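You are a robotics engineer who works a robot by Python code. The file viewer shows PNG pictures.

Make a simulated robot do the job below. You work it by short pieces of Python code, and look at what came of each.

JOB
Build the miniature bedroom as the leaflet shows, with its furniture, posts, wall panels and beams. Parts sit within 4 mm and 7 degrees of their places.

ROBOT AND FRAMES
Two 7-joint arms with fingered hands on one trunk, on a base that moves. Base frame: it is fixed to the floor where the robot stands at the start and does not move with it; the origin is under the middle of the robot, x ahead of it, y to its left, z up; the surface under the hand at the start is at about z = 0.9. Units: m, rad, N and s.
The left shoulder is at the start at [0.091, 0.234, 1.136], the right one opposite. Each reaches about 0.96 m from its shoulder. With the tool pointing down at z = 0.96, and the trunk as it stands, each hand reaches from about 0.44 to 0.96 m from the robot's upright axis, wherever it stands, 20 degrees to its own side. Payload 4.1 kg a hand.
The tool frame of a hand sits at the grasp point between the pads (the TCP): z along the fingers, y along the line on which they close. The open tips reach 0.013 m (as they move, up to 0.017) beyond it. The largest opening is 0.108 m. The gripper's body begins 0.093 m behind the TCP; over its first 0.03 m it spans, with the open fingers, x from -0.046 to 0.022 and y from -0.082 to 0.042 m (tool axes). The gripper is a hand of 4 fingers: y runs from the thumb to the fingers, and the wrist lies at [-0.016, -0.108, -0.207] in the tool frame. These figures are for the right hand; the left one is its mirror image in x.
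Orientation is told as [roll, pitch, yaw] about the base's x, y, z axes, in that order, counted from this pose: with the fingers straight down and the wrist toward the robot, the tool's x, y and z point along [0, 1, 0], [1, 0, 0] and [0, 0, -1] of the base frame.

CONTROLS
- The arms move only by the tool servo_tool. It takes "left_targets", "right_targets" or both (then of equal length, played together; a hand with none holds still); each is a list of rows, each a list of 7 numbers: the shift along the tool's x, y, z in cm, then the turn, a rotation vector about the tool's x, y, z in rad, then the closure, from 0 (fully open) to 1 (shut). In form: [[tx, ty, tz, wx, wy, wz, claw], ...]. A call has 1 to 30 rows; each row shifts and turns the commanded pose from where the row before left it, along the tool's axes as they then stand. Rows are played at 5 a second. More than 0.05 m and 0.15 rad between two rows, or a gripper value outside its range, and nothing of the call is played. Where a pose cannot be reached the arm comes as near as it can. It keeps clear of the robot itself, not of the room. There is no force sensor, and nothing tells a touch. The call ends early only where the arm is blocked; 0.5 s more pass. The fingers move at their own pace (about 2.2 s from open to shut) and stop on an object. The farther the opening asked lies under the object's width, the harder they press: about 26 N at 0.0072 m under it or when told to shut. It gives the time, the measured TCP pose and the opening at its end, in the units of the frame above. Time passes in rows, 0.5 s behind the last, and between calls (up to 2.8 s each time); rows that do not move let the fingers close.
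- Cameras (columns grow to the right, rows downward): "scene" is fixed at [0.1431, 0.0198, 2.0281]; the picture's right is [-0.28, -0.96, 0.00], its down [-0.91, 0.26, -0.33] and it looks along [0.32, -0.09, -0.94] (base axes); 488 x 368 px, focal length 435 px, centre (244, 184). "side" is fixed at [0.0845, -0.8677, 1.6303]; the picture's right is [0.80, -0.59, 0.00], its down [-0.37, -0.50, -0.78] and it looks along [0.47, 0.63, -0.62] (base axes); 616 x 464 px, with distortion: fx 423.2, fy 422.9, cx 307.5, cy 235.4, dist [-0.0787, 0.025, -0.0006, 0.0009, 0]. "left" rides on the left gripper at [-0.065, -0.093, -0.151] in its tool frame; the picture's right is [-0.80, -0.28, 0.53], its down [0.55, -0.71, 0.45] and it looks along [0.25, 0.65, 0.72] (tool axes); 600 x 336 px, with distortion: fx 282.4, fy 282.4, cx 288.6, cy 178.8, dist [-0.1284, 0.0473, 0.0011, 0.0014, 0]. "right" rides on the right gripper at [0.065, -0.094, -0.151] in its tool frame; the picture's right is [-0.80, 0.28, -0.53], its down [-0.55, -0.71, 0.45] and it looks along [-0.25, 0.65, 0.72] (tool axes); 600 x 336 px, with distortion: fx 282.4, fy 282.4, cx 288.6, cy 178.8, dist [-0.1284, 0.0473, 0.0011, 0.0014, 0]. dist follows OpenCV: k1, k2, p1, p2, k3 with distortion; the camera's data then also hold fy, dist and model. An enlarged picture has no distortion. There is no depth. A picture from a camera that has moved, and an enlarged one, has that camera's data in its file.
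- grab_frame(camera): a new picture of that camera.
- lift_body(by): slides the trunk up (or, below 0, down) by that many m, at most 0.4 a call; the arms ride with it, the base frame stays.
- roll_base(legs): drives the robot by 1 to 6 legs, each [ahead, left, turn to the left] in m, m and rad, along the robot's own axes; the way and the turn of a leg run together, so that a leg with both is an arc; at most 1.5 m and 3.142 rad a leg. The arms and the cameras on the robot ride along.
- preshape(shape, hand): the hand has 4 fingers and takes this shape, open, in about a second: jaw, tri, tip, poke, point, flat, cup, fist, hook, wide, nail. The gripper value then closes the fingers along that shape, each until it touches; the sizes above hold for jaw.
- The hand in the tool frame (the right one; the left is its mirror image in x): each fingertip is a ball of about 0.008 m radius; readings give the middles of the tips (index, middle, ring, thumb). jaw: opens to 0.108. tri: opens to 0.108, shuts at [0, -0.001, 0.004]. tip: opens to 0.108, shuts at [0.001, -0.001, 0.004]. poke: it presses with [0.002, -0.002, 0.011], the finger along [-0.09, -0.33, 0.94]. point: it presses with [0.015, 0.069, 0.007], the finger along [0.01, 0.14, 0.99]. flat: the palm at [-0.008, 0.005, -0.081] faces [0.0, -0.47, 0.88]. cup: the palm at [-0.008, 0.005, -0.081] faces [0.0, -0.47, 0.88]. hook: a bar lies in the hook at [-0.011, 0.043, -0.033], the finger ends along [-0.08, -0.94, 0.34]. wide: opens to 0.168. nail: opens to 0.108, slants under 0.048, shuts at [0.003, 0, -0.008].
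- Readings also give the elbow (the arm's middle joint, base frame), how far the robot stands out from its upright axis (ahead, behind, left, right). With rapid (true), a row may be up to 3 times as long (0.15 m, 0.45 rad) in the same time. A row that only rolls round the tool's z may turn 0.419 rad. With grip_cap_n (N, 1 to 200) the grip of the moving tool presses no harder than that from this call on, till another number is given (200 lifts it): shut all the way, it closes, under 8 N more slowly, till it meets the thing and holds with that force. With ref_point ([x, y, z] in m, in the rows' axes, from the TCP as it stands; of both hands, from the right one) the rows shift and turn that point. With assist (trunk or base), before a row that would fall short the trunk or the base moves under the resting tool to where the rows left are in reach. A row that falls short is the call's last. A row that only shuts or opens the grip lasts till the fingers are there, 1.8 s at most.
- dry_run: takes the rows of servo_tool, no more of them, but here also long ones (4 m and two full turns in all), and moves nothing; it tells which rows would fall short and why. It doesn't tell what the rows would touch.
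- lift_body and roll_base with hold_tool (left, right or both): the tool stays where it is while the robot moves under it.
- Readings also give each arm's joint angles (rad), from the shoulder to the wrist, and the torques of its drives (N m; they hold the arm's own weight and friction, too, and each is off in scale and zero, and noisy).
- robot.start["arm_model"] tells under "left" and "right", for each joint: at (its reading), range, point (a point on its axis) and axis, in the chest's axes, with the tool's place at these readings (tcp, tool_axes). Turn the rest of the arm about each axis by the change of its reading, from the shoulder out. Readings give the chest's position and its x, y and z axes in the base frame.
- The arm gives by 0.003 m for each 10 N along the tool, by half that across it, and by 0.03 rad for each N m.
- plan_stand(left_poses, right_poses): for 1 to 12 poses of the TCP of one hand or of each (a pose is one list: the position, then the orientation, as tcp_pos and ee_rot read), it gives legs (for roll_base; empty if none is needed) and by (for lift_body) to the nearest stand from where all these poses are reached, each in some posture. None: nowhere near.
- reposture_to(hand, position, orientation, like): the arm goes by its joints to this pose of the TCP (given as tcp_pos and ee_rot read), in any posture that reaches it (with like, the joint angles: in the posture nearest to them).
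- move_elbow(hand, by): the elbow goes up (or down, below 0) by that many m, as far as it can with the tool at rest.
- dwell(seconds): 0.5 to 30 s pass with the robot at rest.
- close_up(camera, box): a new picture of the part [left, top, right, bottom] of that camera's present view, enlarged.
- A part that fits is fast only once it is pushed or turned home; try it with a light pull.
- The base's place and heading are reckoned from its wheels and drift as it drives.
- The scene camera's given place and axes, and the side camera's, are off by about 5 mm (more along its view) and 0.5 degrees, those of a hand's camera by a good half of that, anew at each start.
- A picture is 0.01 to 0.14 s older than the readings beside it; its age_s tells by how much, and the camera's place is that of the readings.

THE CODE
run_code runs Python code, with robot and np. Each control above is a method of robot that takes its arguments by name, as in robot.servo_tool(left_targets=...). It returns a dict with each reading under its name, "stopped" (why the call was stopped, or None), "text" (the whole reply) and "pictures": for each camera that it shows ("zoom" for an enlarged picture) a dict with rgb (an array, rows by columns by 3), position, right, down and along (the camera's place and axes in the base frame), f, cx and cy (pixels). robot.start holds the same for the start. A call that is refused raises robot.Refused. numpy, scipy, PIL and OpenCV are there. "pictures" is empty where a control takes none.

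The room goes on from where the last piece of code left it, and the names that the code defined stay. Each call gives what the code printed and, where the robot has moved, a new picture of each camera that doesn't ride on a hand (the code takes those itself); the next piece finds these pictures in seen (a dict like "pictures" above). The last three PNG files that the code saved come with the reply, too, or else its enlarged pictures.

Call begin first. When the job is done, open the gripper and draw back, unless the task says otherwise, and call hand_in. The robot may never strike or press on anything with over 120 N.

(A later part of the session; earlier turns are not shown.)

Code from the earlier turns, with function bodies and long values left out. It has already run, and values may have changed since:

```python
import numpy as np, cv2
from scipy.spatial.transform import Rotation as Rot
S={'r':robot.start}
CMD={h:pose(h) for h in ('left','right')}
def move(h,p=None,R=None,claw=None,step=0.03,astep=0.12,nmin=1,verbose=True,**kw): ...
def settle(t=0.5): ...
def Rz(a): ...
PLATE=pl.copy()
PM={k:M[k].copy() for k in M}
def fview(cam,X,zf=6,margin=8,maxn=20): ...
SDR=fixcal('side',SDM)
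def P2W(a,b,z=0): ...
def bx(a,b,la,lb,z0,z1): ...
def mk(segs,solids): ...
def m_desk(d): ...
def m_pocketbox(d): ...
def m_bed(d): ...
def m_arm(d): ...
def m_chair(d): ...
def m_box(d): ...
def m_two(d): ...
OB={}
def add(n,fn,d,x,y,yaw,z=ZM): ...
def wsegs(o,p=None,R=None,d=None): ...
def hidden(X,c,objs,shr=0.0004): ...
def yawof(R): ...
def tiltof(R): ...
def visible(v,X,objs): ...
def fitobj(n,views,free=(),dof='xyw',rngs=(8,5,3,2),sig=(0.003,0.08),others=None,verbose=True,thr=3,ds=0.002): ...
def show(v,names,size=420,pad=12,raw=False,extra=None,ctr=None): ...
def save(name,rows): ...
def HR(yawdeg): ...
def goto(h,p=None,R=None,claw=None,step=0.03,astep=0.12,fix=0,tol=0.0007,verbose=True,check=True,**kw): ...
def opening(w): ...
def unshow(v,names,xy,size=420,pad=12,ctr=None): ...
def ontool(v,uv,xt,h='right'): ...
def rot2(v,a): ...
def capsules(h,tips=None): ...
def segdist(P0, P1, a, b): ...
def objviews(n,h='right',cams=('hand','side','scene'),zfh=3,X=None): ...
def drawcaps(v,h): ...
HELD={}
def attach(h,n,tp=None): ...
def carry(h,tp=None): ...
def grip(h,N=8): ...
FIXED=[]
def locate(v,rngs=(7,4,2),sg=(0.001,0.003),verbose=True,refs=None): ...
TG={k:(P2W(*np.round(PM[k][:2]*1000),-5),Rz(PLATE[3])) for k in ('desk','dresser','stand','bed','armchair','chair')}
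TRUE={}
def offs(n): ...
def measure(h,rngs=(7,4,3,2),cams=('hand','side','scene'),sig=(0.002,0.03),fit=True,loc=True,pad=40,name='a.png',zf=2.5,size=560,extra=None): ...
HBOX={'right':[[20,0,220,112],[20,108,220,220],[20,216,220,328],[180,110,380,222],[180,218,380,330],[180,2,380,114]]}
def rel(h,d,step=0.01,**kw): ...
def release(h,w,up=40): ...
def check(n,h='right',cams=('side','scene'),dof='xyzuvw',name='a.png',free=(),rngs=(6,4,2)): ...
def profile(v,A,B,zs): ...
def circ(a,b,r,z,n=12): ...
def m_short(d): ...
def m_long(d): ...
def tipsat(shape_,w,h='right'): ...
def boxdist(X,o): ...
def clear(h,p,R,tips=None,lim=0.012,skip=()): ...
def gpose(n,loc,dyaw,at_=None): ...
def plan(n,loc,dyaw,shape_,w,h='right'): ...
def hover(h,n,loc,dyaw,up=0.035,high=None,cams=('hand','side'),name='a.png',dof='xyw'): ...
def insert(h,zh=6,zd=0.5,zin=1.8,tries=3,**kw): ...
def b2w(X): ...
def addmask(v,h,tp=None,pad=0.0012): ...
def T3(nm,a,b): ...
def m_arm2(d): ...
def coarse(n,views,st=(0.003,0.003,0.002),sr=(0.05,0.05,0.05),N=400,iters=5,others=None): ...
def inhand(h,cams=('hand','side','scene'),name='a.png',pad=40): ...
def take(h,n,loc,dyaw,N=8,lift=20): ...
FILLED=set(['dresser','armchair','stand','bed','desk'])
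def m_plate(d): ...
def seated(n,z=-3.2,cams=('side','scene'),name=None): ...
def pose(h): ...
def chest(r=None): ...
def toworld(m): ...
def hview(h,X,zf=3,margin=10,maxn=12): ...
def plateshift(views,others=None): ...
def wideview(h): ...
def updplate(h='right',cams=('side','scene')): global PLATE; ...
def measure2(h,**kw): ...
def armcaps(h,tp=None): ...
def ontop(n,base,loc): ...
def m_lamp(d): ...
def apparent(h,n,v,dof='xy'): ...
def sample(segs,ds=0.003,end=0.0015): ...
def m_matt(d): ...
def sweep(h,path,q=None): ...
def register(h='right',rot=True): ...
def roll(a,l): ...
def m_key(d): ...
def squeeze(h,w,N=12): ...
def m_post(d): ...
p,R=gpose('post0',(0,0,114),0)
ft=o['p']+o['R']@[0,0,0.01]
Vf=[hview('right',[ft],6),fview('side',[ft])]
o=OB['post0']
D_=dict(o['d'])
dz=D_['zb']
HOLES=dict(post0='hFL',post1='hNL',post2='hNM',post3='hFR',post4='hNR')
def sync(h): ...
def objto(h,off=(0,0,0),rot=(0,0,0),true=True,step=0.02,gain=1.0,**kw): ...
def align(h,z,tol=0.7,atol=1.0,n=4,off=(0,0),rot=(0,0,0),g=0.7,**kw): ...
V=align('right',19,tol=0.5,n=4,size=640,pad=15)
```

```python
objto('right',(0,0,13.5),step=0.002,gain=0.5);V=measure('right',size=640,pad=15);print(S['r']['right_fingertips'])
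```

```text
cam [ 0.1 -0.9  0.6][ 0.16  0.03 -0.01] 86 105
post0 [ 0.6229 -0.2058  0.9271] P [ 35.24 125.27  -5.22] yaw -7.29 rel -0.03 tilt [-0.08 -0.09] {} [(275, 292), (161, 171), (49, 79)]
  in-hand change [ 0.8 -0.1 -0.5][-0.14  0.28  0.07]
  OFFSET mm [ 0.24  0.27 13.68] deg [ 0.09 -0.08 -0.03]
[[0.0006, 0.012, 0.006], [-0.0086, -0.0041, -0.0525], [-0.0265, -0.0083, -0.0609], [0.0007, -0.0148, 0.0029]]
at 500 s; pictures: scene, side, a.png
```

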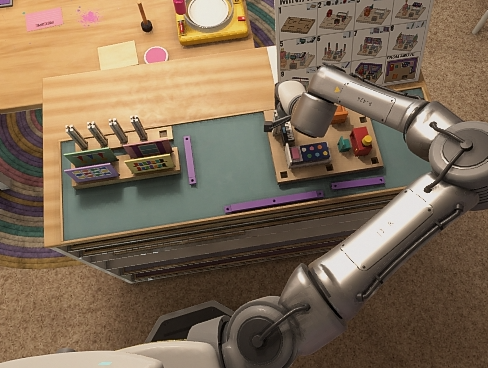

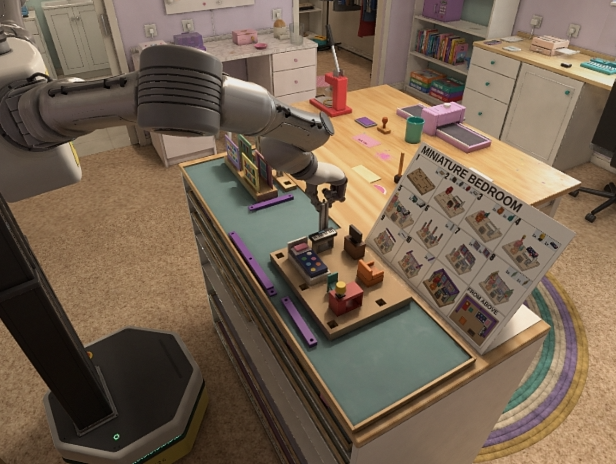

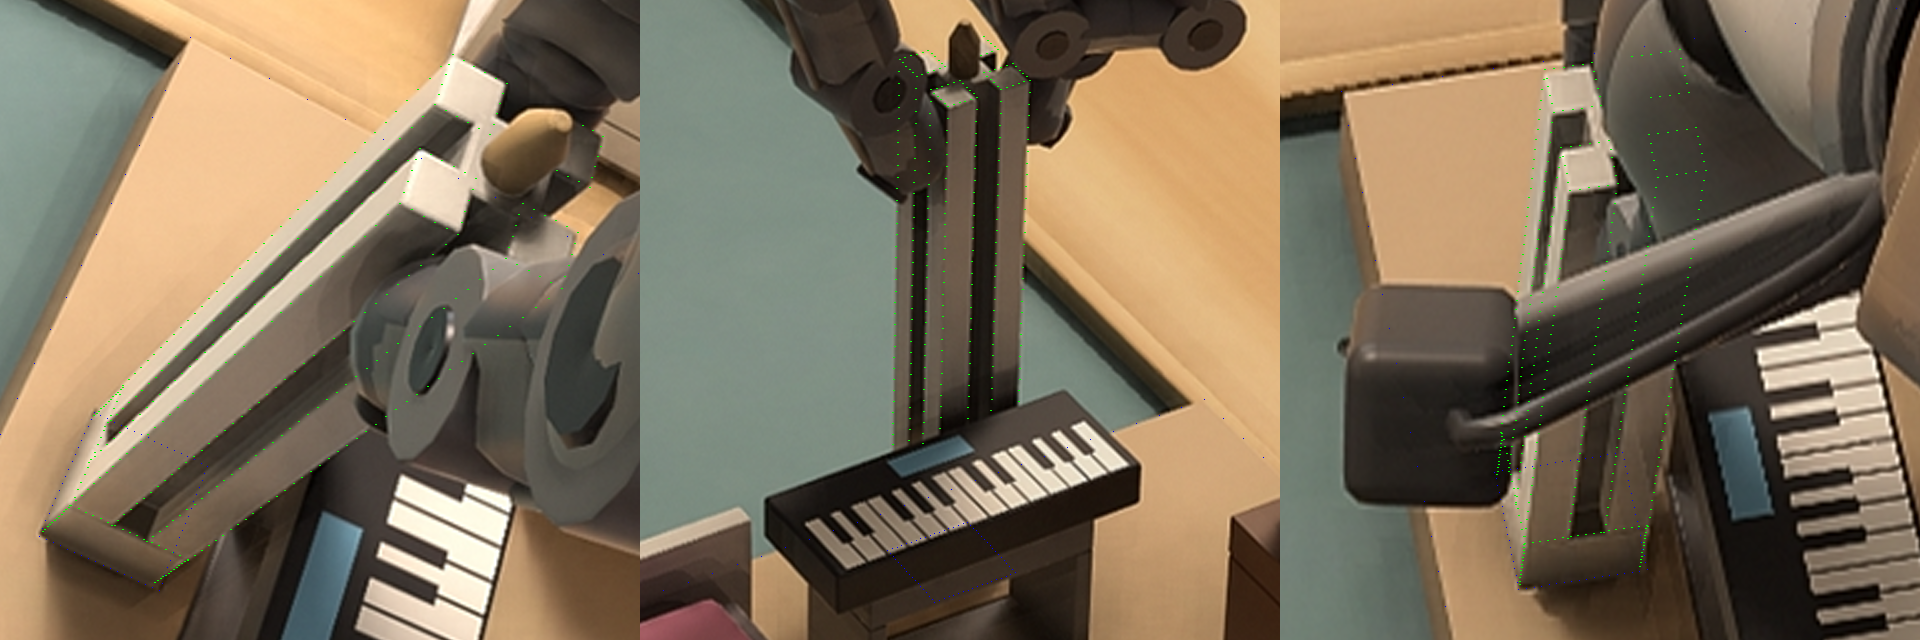

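```python
objto('right',(0,0,3),step=0.002,gain=0.5);V=measure('right',name=None)
objto('right',(0,0,-1),step=0.002,gain=0.5);V=measure('right',size=640,pad=15);print(S['r']['right_fingertips'])
```

```text
cam [ 0.3 -1.1  0.7][ 0.17  0.07 -0.06] 77 100
post0 [ 0.6228 -0.2059  0.9165] P [ 35.17 125.15 -15.8 ] yaw -7.26 rel -0.0 tilt [0.11 0.59] {} [(255, 280), (151, 155), (56, 76)]
  in-hand change [-1.5 -0.3  0.3][ 0.26 -0.67 -0.03]
  OFFSET mm [0.17 0.15 3.1 ] deg [-0.59  0.11 -0.  ]
  cam [-0.3 -0.8  1.3][ 0.13  0.04 -0.05] 71 105
post0 [ 0.6229 -0.206   0.9141] P [ 35.28 125.15 -18.26] yaw -7.19 rel 0.07 tilt [-0.2   0.07] {} [(267, 280), (149, 153), (55, 60)]
  in-hand change [ 1.4  1.1 -0.6][-0.29  0.66 -0.  ]
  OFFSET mm [0.28 0.15 0.64] deg [-0.07 -0.2   0.07]
[[0.0006, 0.012, 0.006], [-0.0086, -0.0041, -0.0525], [-0.0265, -0.0083, -0.0609], [0.0007, -0.0148, 0.0029]]
at 503 s; pictures: scene, side, a.png
```

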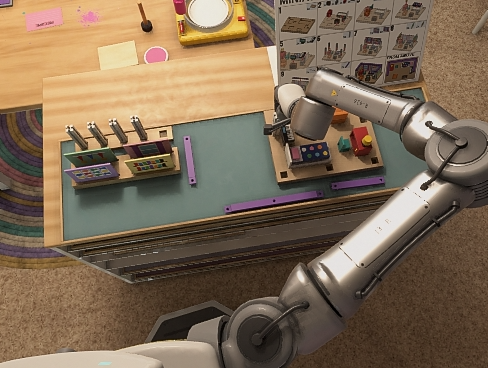

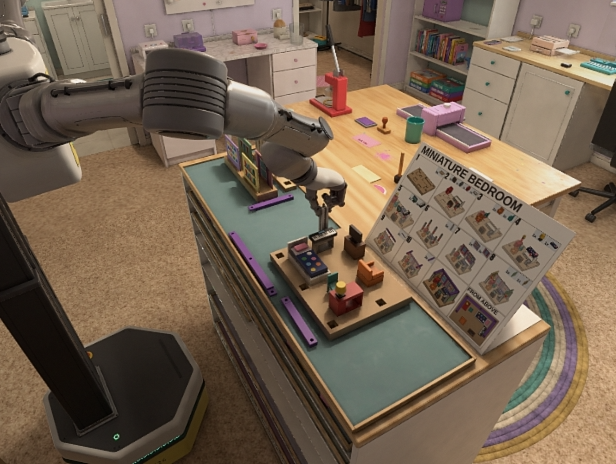

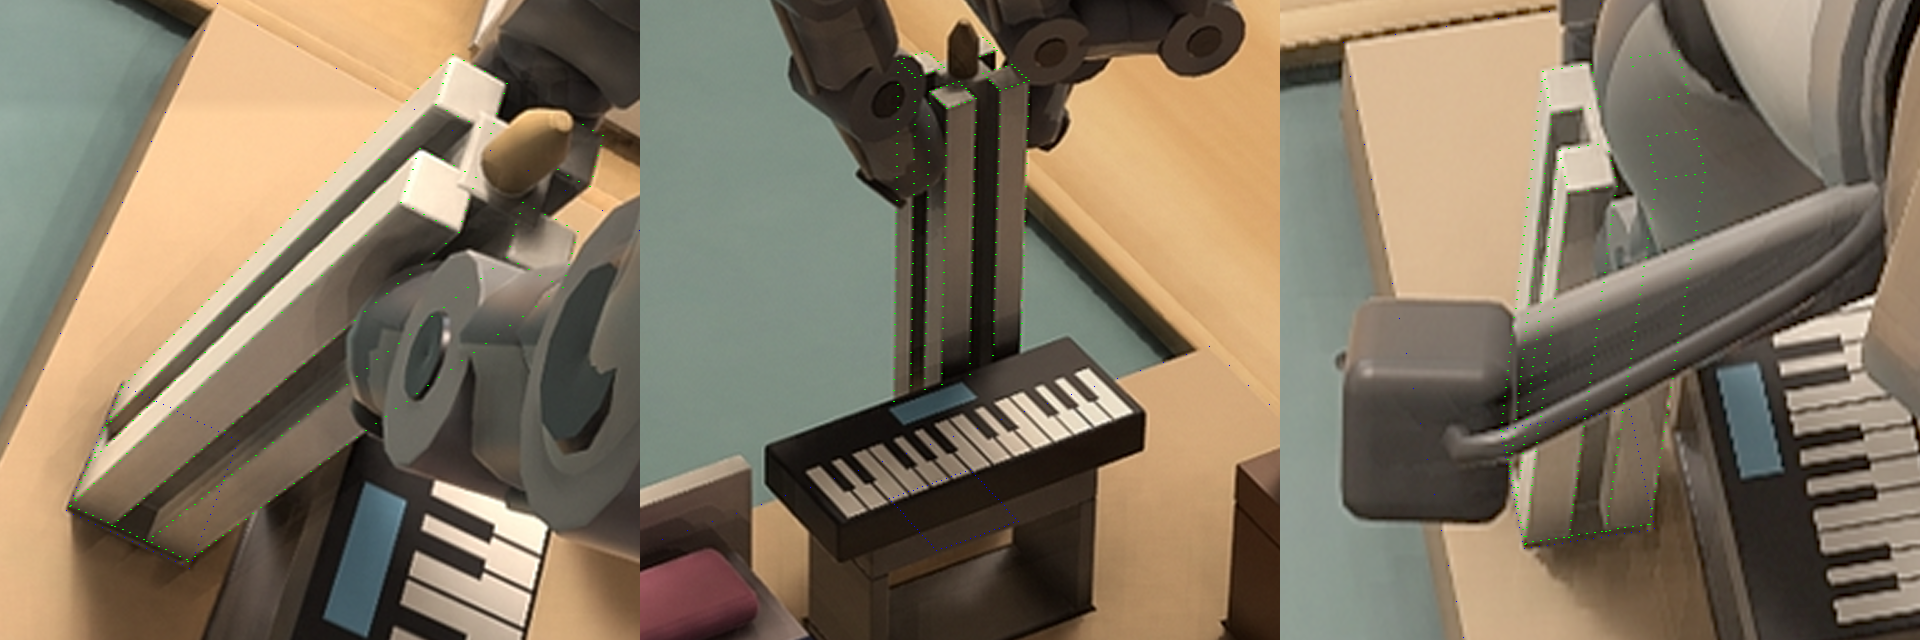

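```python
release('right',34,45)
goto('right',[0.66,0.0,1.12],HR(-7.3))
V=check('post0',name='b.png',rngs=(4,3,2));FIXED.append('post0');FILLED.add('hFL')
for n in HOLES: TG[n]=(TG[n][0]+[0,0,0.0006],TG[n][1])
def getpost(n,dyaw=0):
    o=OB[n];o['d']=dict(OB['post0']['d'])
    V=objviews(n,cams=('side','scene'));coarse(n,V,st=(0.0012,0.0012,0),sr=(0.005,0.005,0.02));fitobj(n,V,dof='xyw',rngs=(3,2,2))
    V=hover('right',n,(0,0,114),dyaw,up=0.035,high=1.10,cams=('hand','side'),dof='xy',name=None)
    p0=o['p'].copy();fitobj(n,V[:1],dof='xy',rngs=(6,4,2));print('apparent',(o['p']-p0)*1000)
    ims=[show(v,n,500,30) for v in V]
    assert np.linalg.norm(o['p']-p0)<0.003
    p,R=gpose(n,(0,0,114),dyaw);goto('right',p,R,step=0.01,fix=2)
    squeeze('right',19);squeeze('right',9);settle(1.0)
    attach('right',n);rel('right',(0,0,35),step=0.005);print(S['r']['right_gripper_width'],S['r']['right_fingertips'])
    V=inhand('right',cams=('hand','side'),name=None);save('a.png',[ims+[show(v,n,500,30) for v in V]])
getpost('post1')
```

```text
open 0.0337
right [ 0.661  -0.0014  1.1189] yaw -7.5 err [ 1.  -1.4 -1.1][-0.35 -0.01 -0.2 ] w 0.0337 q [ 1.87  1.17 -1.91  1.89 -1.95  0.94 -1.72]
post0 [ 0.6227 -0.206   0.914 ] P [ 35.11 125.07 -18.28] yaw -7.19 rel 0.07 tilt [-0.03  0.01] {} [(206, 211), (328, 342)]
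  OFFSET mm [0.11 0.07 0.62] deg [-0.01 -0.03  0.07]
  coarse [ 0.4  1.4 -0. ][-0.08  0.22  0.12]
post1 [0.7214 0.1476 0.91  ] P [ 88.3 488.3 -22.3] yaw -6.9 rel 0.36 tilt [0.21 0.11] {} [(255, 265), (310, 347)]
right [0.7208 0.1489 1.1003] yaw -7.0 err [-0.5  1.3  0.3][ 0.05  0.4  -0.15] w 0.0337 q [ 1.83  0.76 -1.82  1.57 -1.89  1.01 -1.66]
right [0.7216 0.1472 1.059 ] yaw -6.9 err [ 0.3 -0.4 -0. ][-0.13 -0.16  0.02] w 0.0337 q [ 1.77  0.72 -1.84  1.57 -1.97  0.98 -1.59]
post1 [0.7213 0.1475 0.91  ] P [ 88.25 488.18 -22.3 ] yaw -6.9 rel 0.36 tilt [0.21 0.11] {} [(265, 322), (297, 316)]
  moved [-0.1 -0.1  0. ]
post1 [0.7212 0.1476 0.91  ] P [ 88.09 488.28 -22.3 ] yaw -6.9 rel 0.36 tilt [0.21 0.11] {} [(267, 322)]
apparent [-0.1452  0.1137  0.    ]
right [0.7218 0.1482 1.0234] yaw -6.9 err [ 0.7  0.6 -0.6][-0.13 -0.16  0.02] w 0.0337 q [ 1.72  0.69 -1.85  1.54 -2.03  0.96 -1.55]
w 0.0144 [[1.0, 14.3, 3.7], [-9.0, -3.7, -53.5], [-27.1, -7.0, -62.0], [0.2, -13.7, 3.0]]
w 0.014 [[1.7, 12.6, 3.9], [-8.9, -1.9, -62.2], [-26.8, -5.5, -70.0], [0.2, -12.6, 3.6]]
0.014 [[0.0017, 0.0126, 0.0039], [-0.0089, -0.0019, -0.0622], [-0.0268, -0.0055, -0.07], [0.0002, -0.0126, 0.0036]]
  coarse [0.3 1.5 0.9][ 0.05 -0.42 -5.34]
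post1 [0.7222 0.1492 0.9451] P [ 88.91 489.98  12.81] yaw -11.49 rel -4.24 tilt [-0.15  0.02] {} [(241, 299), (277, 302)]
  rel [  0.9097  -0.5623 112.7537]
at 522 s; pictures: scene, side, b.png, a.png
```

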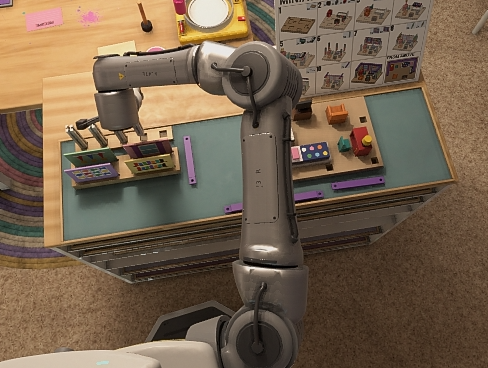

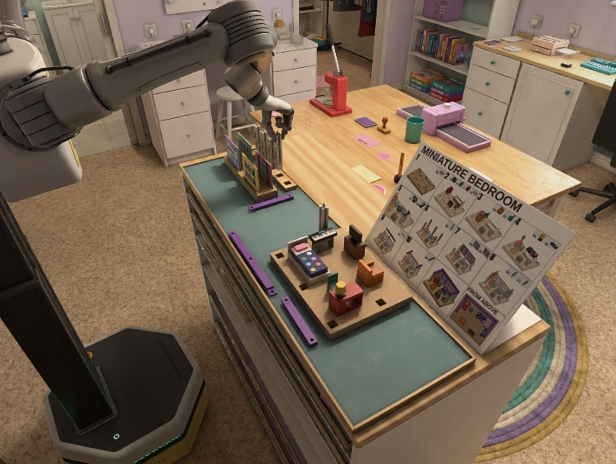

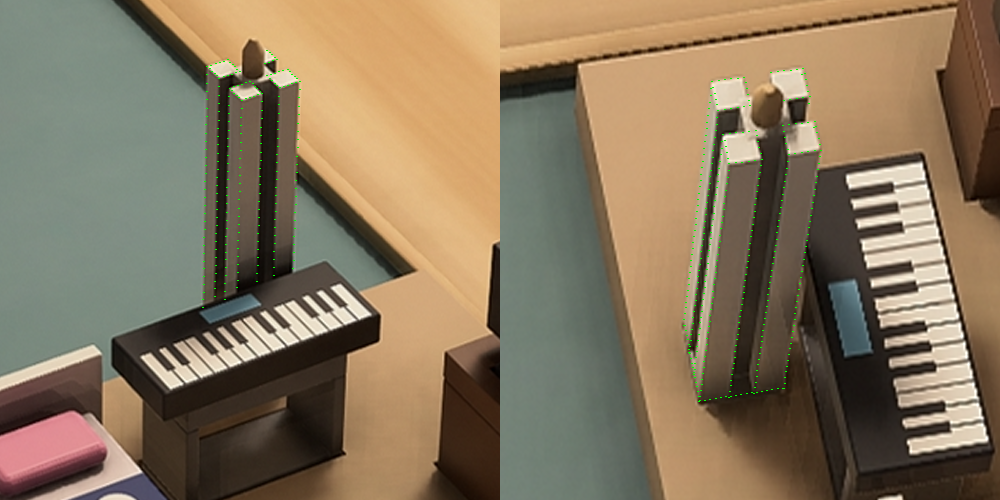

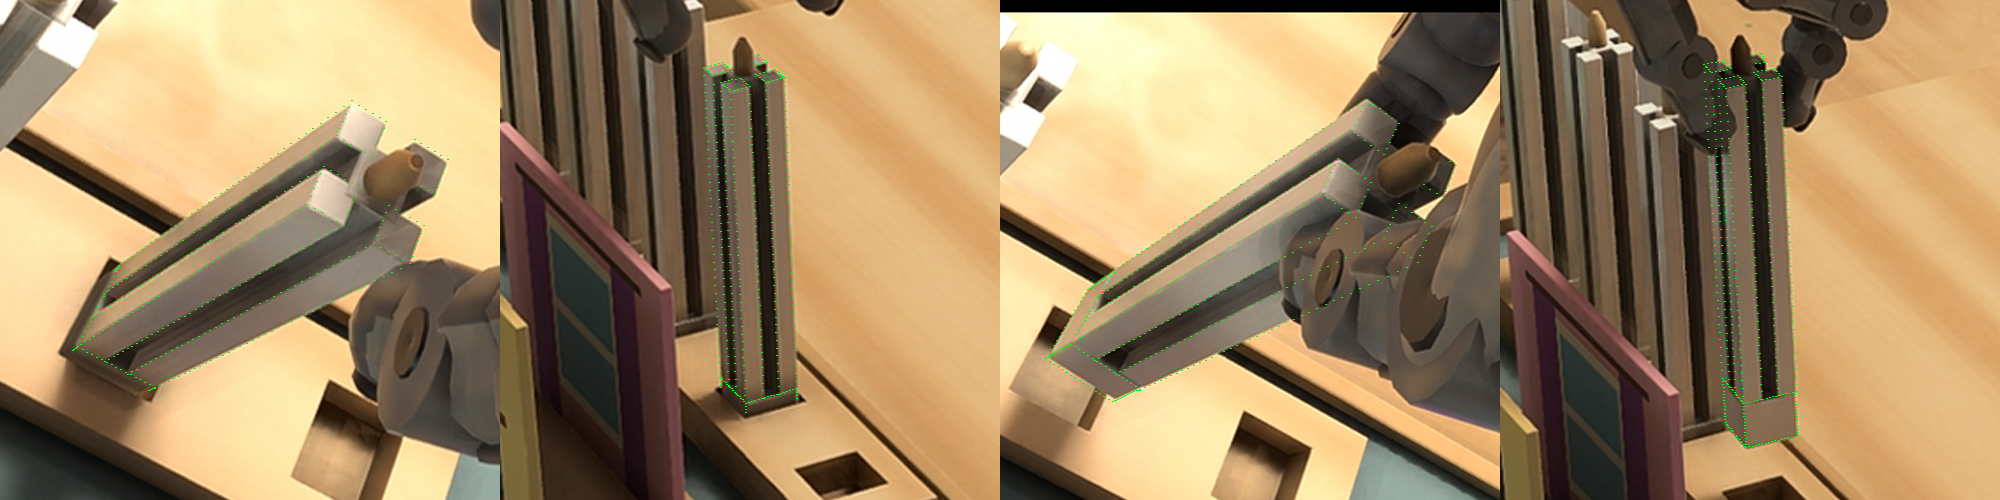

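```python
def bringpost(n,app=(0,0),via=(0.62,0.0)):
    rel('right',(0,0,110),step=0.025)
    goto('right',[via[0],via[1],1.19])
    objto('right',(app[0],app[1],145),true=False,step=0.03)
    V=measure2('right',name=None)
    objto('right',(app[0],app[1],32),step=0.015)
    return measure2('right',size=640,pad=15)
def putpost(n,tries=4):
    kw=dict(size=640,pad=15)
    for k in range(tries):
        align('right',18.5,tol=0.5,atol=1.2,n=5,**kw)
        objto('right',(0,0,13),step=0.002,gain=0.5);measure('right',**kw);e,a=offs(n)
        if e[2]<14.2 and np.abs(e[:2]).max()<1.0: break
        print('not in');rel('right',(0,0,4),step=0.002);measure('right',**kw)
    else: return False
    objto('right',(0,0,3),step=0.002,gain=0.5);measure('right',**kw);e,a=offs(n)
    if e[2]>6: print('stuck');return False
    objto('right',(0,0,-1),step=0.002,gain=0.5);measure('right',**kw);e,a=offs(n)
    return e[2]<1
V=bringpost('post1',(-3,3))
```

```text
right [ 0.6196 -0.0022  1.1919] yaw -6.9 err [-0.4 -2.2  1.9][-0.13 -0.16  0.02] w 0.0105 q [ 1.97  1.29 -1.83  2.   -1.83  1.06 -1.81]
right [ 0.497  -0.1872  1.1702] yaw -2.7 err [ 0.5  0.5 -1.6][ 0.21  0.07 -0.11] w 0.0095 q [ 1.88  1.99 -1.89  2.2  -1.75  0.9  -2.43]
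  cam [-0.4  0.4  0.7][-0.05 -0.06 -0.  ] 638 747
  in-hand change [-0.  0.  0.][0. 0. 0.]
  OFFSET mm [ -3.16   2.66 143.78] deg [ 0.21  0.04 -0.05]
  coarse [-0.1 -1.1 -0.9][-1.99  1.57  0.44]
  cam [-0.4  0.4  0.7][-0.05 -0.06 -0.01] 638 746
post1 [ 0.4941 -0.1907  1.0568] P [-94.45 124.02 124.52] yaw -6.71 rel 0.55 tilt [1.09 1.97] {} [(264, 294), (261, 277), (16, 30)]
  in-hand change [-0.   0.2  0.1][-0.24 -0.01 -0.19]
  OFFSET mm [ -4.45  -0.98 142.82] deg [-1.96  1.1   0.57]
  cam [0.4 0.1 0.5][0.03 0.04 0.06] 283 296
  in-hand change [-0.  0.  0.][0. 0. 0.]
  OFFSET mm [-0.72  1.65 32.02] deg [-0.28 -0.21 -0.02]
  coarse [-0.9 -0.7  0.5][-0.91  0.55  1.49]
  cam [0.4 0.1 0.5][0.03 0.04 0.06] 283 298
post1 [ 0.4967 -0.1902  0.9461] P [-91.91 124.86  13.82] yaw -5.62 rel 1.64 tilt [0.13 1.11] {} [(284, 308), (252, 270), (63, 66)]
  in-hand change [0.2 0.1 0.4][-0.07  0.14 -0.17]
  OFFSET mm [-1.91 -0.14 32.12] deg [-1.11  0.15  1.64]
at 532 s; pictures: scene, side, a.png
```

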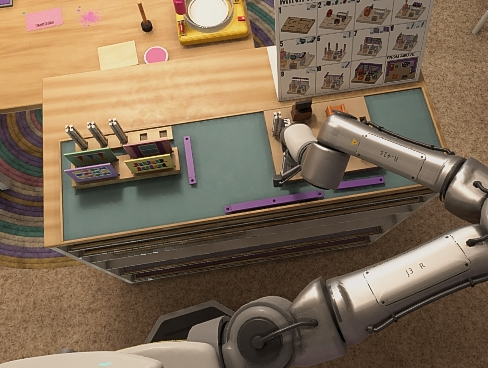

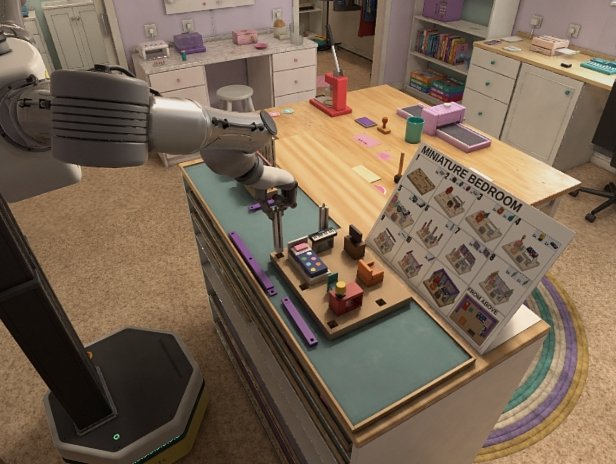

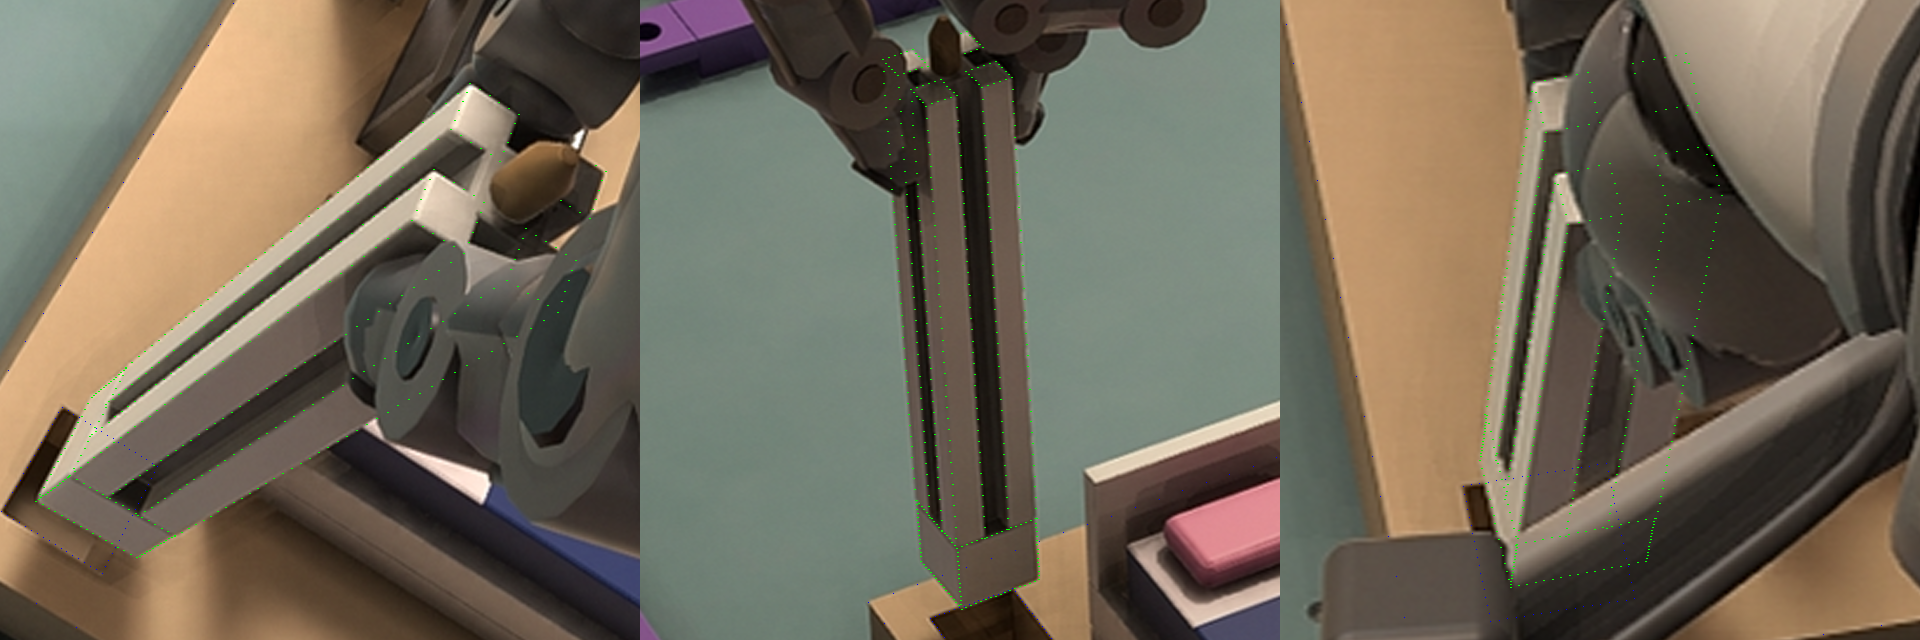

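```python
ok=putpost('post1');print(ok)
```

```text
cam [ 0.9 -0.   0.4][ 0.04  0.02 -0.02] 286 300
post1 [ 0.4994 -0.1898  0.9332] P [-89.29 125.63   0.88] yaw -8.11 rel -0.86 tilt [-0.95  0.11] {} [(272, 296), (260, 274), (73, 75)]
  in-hand change [-0.3  2.7  0.3][-1.28 -0.11  1.09]
  OFFSET mm [ 0.71  0.63 19.18] deg [-0.11 -0.95 -0.86]
  cam [ 0.3 -0.1  0.5][ 0.09  0.06 -0.02] 277 292
post1 [ 0.5004 -0.189   0.9326] P [-88.37 126.5    0.27] yaw -7.55 rel -0.29 tilt [-0.65 -0.81] {} [(282, 299), (262, 276), (81, 85)]
  in-hand change [ 0.9  0.5 -0.7][-0.08  0.43 -0.07]
  OFFSET mm [ 1.63  1.5  18.57] deg [ 0.81 -0.65 -0.29]
  cam [-0.   0.   0.3][ 0.13  0.05 -0.08] 289 300
post1 [ 0.4984 -0.1925  0.9313] P [-89.94 122.73  -1.05] yaw -7.36 rel -0.1 tilt [-0.06  1.17] {} [(272, 290), (257, 272), (45, 47)]
  in-hand change [-2.2  0.1  0.9][-0.1  -1.07 -0.17]
  OFFSET mm [ 0.06 -2.27 17.25] deg [-1.17 -0.06 -0.1 ]
  cam [-0.9  0.   0.6][0.04 0.12 0.04] 270 284
post1 [ 0.4984 -0.1922  0.9328] P [-90.02 123.12   0.47] yaw -7.25 rel 0.0 tilt [-0.25  0.63] {} [(263, 286), (260, 272), (57, 61)]
  in-hand change [-1.2  0.3  0.5][-0.11 -0.54  0.21]
  OFFSET mm [-0.02 -1.88 18.76] deg [-0.63 -0.25  0.  ]
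  cam [ 0.9 -0.5  0.9][0.06 0.01 0.01] 261 274
post1 [ 0.4991 -0.1903  0.9321] P [-89.56 125.06  -0.21] yaw -7.23 rel 0.03 tilt [0.09 0.19] {} [(270, 285), (264, 277), (56, 61)]
  in-hand change [-0.2  0.3 -0.1][-0.08 -0.09 -0.05]
  OFFSET mm [ 0.44  0.06 18.09] deg [-0.19  0.09  0.03]
  cam [-0.3  0.6 -0.5][ 0.11  0.09 -0.06] 260 275
post1 [ 0.5014 -0.19    0.9298] P [-87.32 125.64  -2.5 ] yaw -7.07 rel 0.18 tilt [-1.04  0.06] {} [(278, 300), (257, 271), (72, 77)]
  in-hand change [ 0.   1.9 -0.2][-1.02  0.03 -0.18]
  OFFSET mm [ 2.68  0.64 15.8 ] deg [-0.06 -1.04  0.18]
not in
  cam [ 0.4 -0.5  0.4][ 0.08  0.04 -0.09] 261 275
post1 [ 0.5001 -0.1913  0.9312] P [-88.42 124.19  -1.12] yaw -6.98 rel 0.27 tilt [-0.37  0.29] {} [(270, 289), (256, 273), (66, 70)]
  in-hand change [-0.4 -1.1  0.3][ 0.56 -0.2  -0.06]
  OFFSET mm [ 1.58 -0.81 17.18] deg [-0.29 -0.37  0.27]
  cam [ 0.1 -0.1  1.1][0.08 0.05 0.03] 263 273
post1 [ 0.4991 -0.1901  0.9323] P [-89.59 125.26  -0.01] yaw -7.05 rel 0.2 tilt [-0.42 -0.09] {} [(264, 288), (252, 267), (12, 78)]
  in-hand change [ 0.  -0.2 -0.3][-0.08 -0.07  0.05]
  OFFSET mm [ 0.41  0.26 18.28] deg [ 0.09 -0.42  0.2 ]
  cam [0.4 0.4 0.6][0.07 0.03 0.01] 258 277
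post1 [ 0.4985 -0.1902  0.9269] P [-90.09 125.03  -5.36] yaw -7.27 rel -0.02 tilt [-0.02 -0.03] {} [(262, 275), (235, 250), (60, 65)]
  in-hand change [-0.3  0.3 -0. ][-0.05 -0.09 -0.1 ]
  OFFSET mm [-0.09  0.03 12.93] deg [ 0.03 -0.02 -0.02]
  cam [-0.  -0.6  1. ][ 0.11  0.02 -0.04] 239 251
post1 [ 0.4988 -0.1905  0.9174] P [-89.83 124.81 -14.96] yaw -7.33 rel -0.08 tilt [-0.05 -0.04] {} [(239, 258), (226, 238), (67, 70)]
  in-hand change [-0.1 -0.   0.1][0.02 0.   0.07]
  OFFSET mm [ 0.17 -0.19  3.34] deg [ 0.04 -0.05 -0.08]
  cam [-0.1 -0.1 -0.3][ 0.18  0.05 -0.04] 236 251
post1 [ 0.4987 -0.1901  0.9142] P [-89.91 125.21 -18.09] yaw -7.28 rel -0.03 tilt [0.01 0.33] {} [(251, 262), (235, 243), (64, 70)]
  in-hand change [-0.6 -0.2 -0.5][ 0.17 -0.33 -0.  ]
  OFFSET mm [0.09 0.21 0.2 ] deg [-0.33  0.01 -0.03]
True
at 541 s; pictures: scene, side, a.png
```

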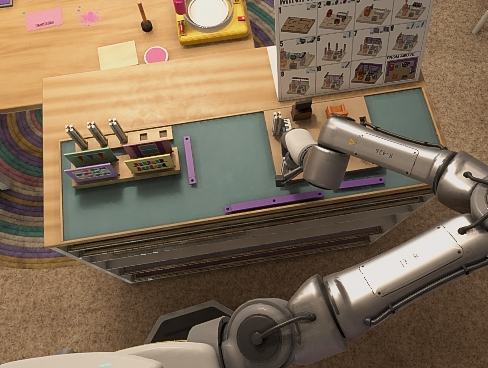

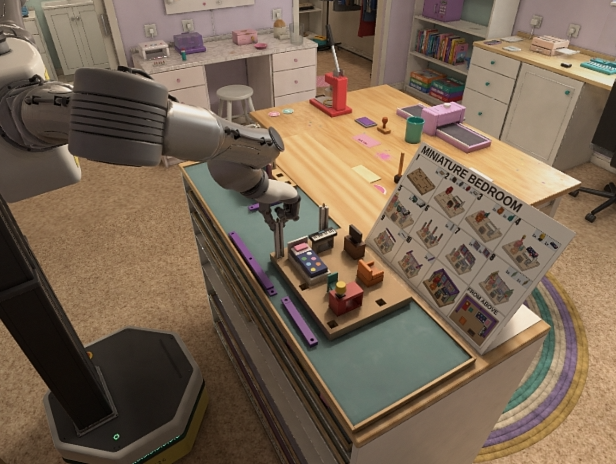

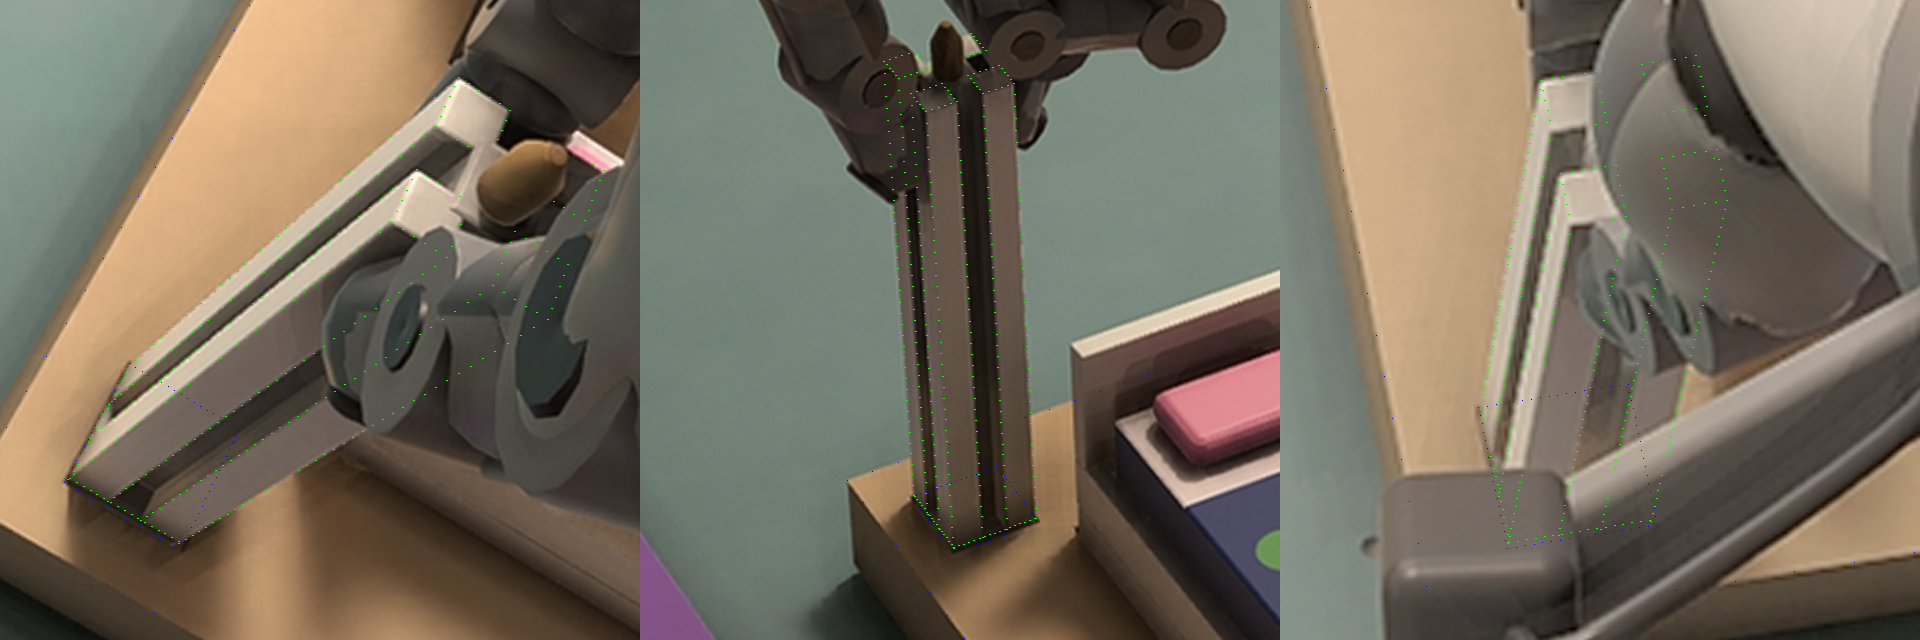

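```python
def donepost(n):
    release('right',34,50)
    goto('right',[0.62,-0.02,1.13],HR(-7.3))
    V=check(n,name='b.png',rngs=(4,3,2));FIXED.append(n);FILLED.add(HOLES[n])
donepost('post1')
for n in ('post2','post3','post4'): TG[n]=(TG[n][0],TG[n][1]@Rz(-np.pi/2))
getpost('post2')
```

```text
open 0.0344
right [ 0.6189 -0.0211  1.129 ] yaw -7.0 err [-1.1 -1.1 -1. ][0.   0.   0.31] w 0.0348 q [ 1.8   1.3  -1.79  2.03 -1.99  1.03 -1.74]
post1 [ 0.4987 -0.19    0.9141] P [-89.94 125.25 -18.21] yaw -7.35 rel -0.1 tilt [-0.01 -0.  ] {} [(296, 312), (316, 336)]
  OFFSET mm [0.06 0.25 0.09] deg [ 0.   -0.01 -0.1 ]
  coarse [0.8 2.7 0. ][ 0.08 -0.32 -0.48]
post2 [0.7291 0.2025 0.91  ] P [ 88.98 543.76 -22.3 ] yaw -6.85 rel 0.4 tilt [-0.31 -0.12] {} [(148, 158), (330, 345)]
right [0.7299 0.2047 1.0987] yaw -7.0 err [ 0.9  2.2 -1.3][-0.1   0.13 -0.14] w 0.0348 q [ 1.78  0.64 -1.71  1.46 -1.91  1.1  -1.67]
right [0.729  0.2019 1.0594] yaw -7.0 err [-0.  -0.6  0.4][ 0.    0.   -0.14] w 0.0348 q [ 1.73  0.61 -1.73  1.46 -1.97  1.07 -1.62]
post2 [0.7289 0.2022 0.91  ] P [ 88.88 543.43 -22.3 ] yaw -6.85 rel 0.4 tilt [-0.31 -0.12] {} [(238, 315), (251, 273)]
  moved [-0.1 -0.3  0. ]
post2 [0.7288 0.2023 0.91  ] P [ 88.73 543.52 -22.3 ] yaw -6.85 rel 0.4 tilt [-0.31 -0.12] {} [(241, 307)]
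apparent [-0.1402  0.1079  0.    ]
right [0.7285 0.2026 1.0234] yaw -7.0 err [-0.3  0.3 -0.6][ 0.    0.   -0.14] w 0.0348 q [ 1.68  0.58 -1.75  1.44 -2.03  1.04 -1.58]
w 0.0196 [[0.7, 16.7, 3.7], [-8.9, -3.8, -51.3], [-27.2, -7.4, -59.0], [0.1, -17.7, 2.5]]
w 0.0145 [[0.9, 12.8, 3.9], [-8.4, -2.4, -61.7], [-26.4, -5.2, -70.3], [0.5, -12.5, 1.8]]
0.0145 [[0.0009, 0.0128, 0.0039], [-0.0084, -0.0024, -0.0617], [-0.0264, -0.0052, -0.0703], [0.0005, -0.0125, 0.0018]]
  coarse [-0.8  0.5 -1. ][ 0.16 -0.48 -1.52]
post2 [0.7288 0.2034 0.9452] P [ 88.62 544.59  12.89] yaw -8.5 rel -1.24 tilt [-0.84 -0.4 ] {} [(265, 302), (273, 292)]
  rel [  1.7711  -0.2463 115.0697]
at 560 s; pictures: scene, side, b.png, a.png
```

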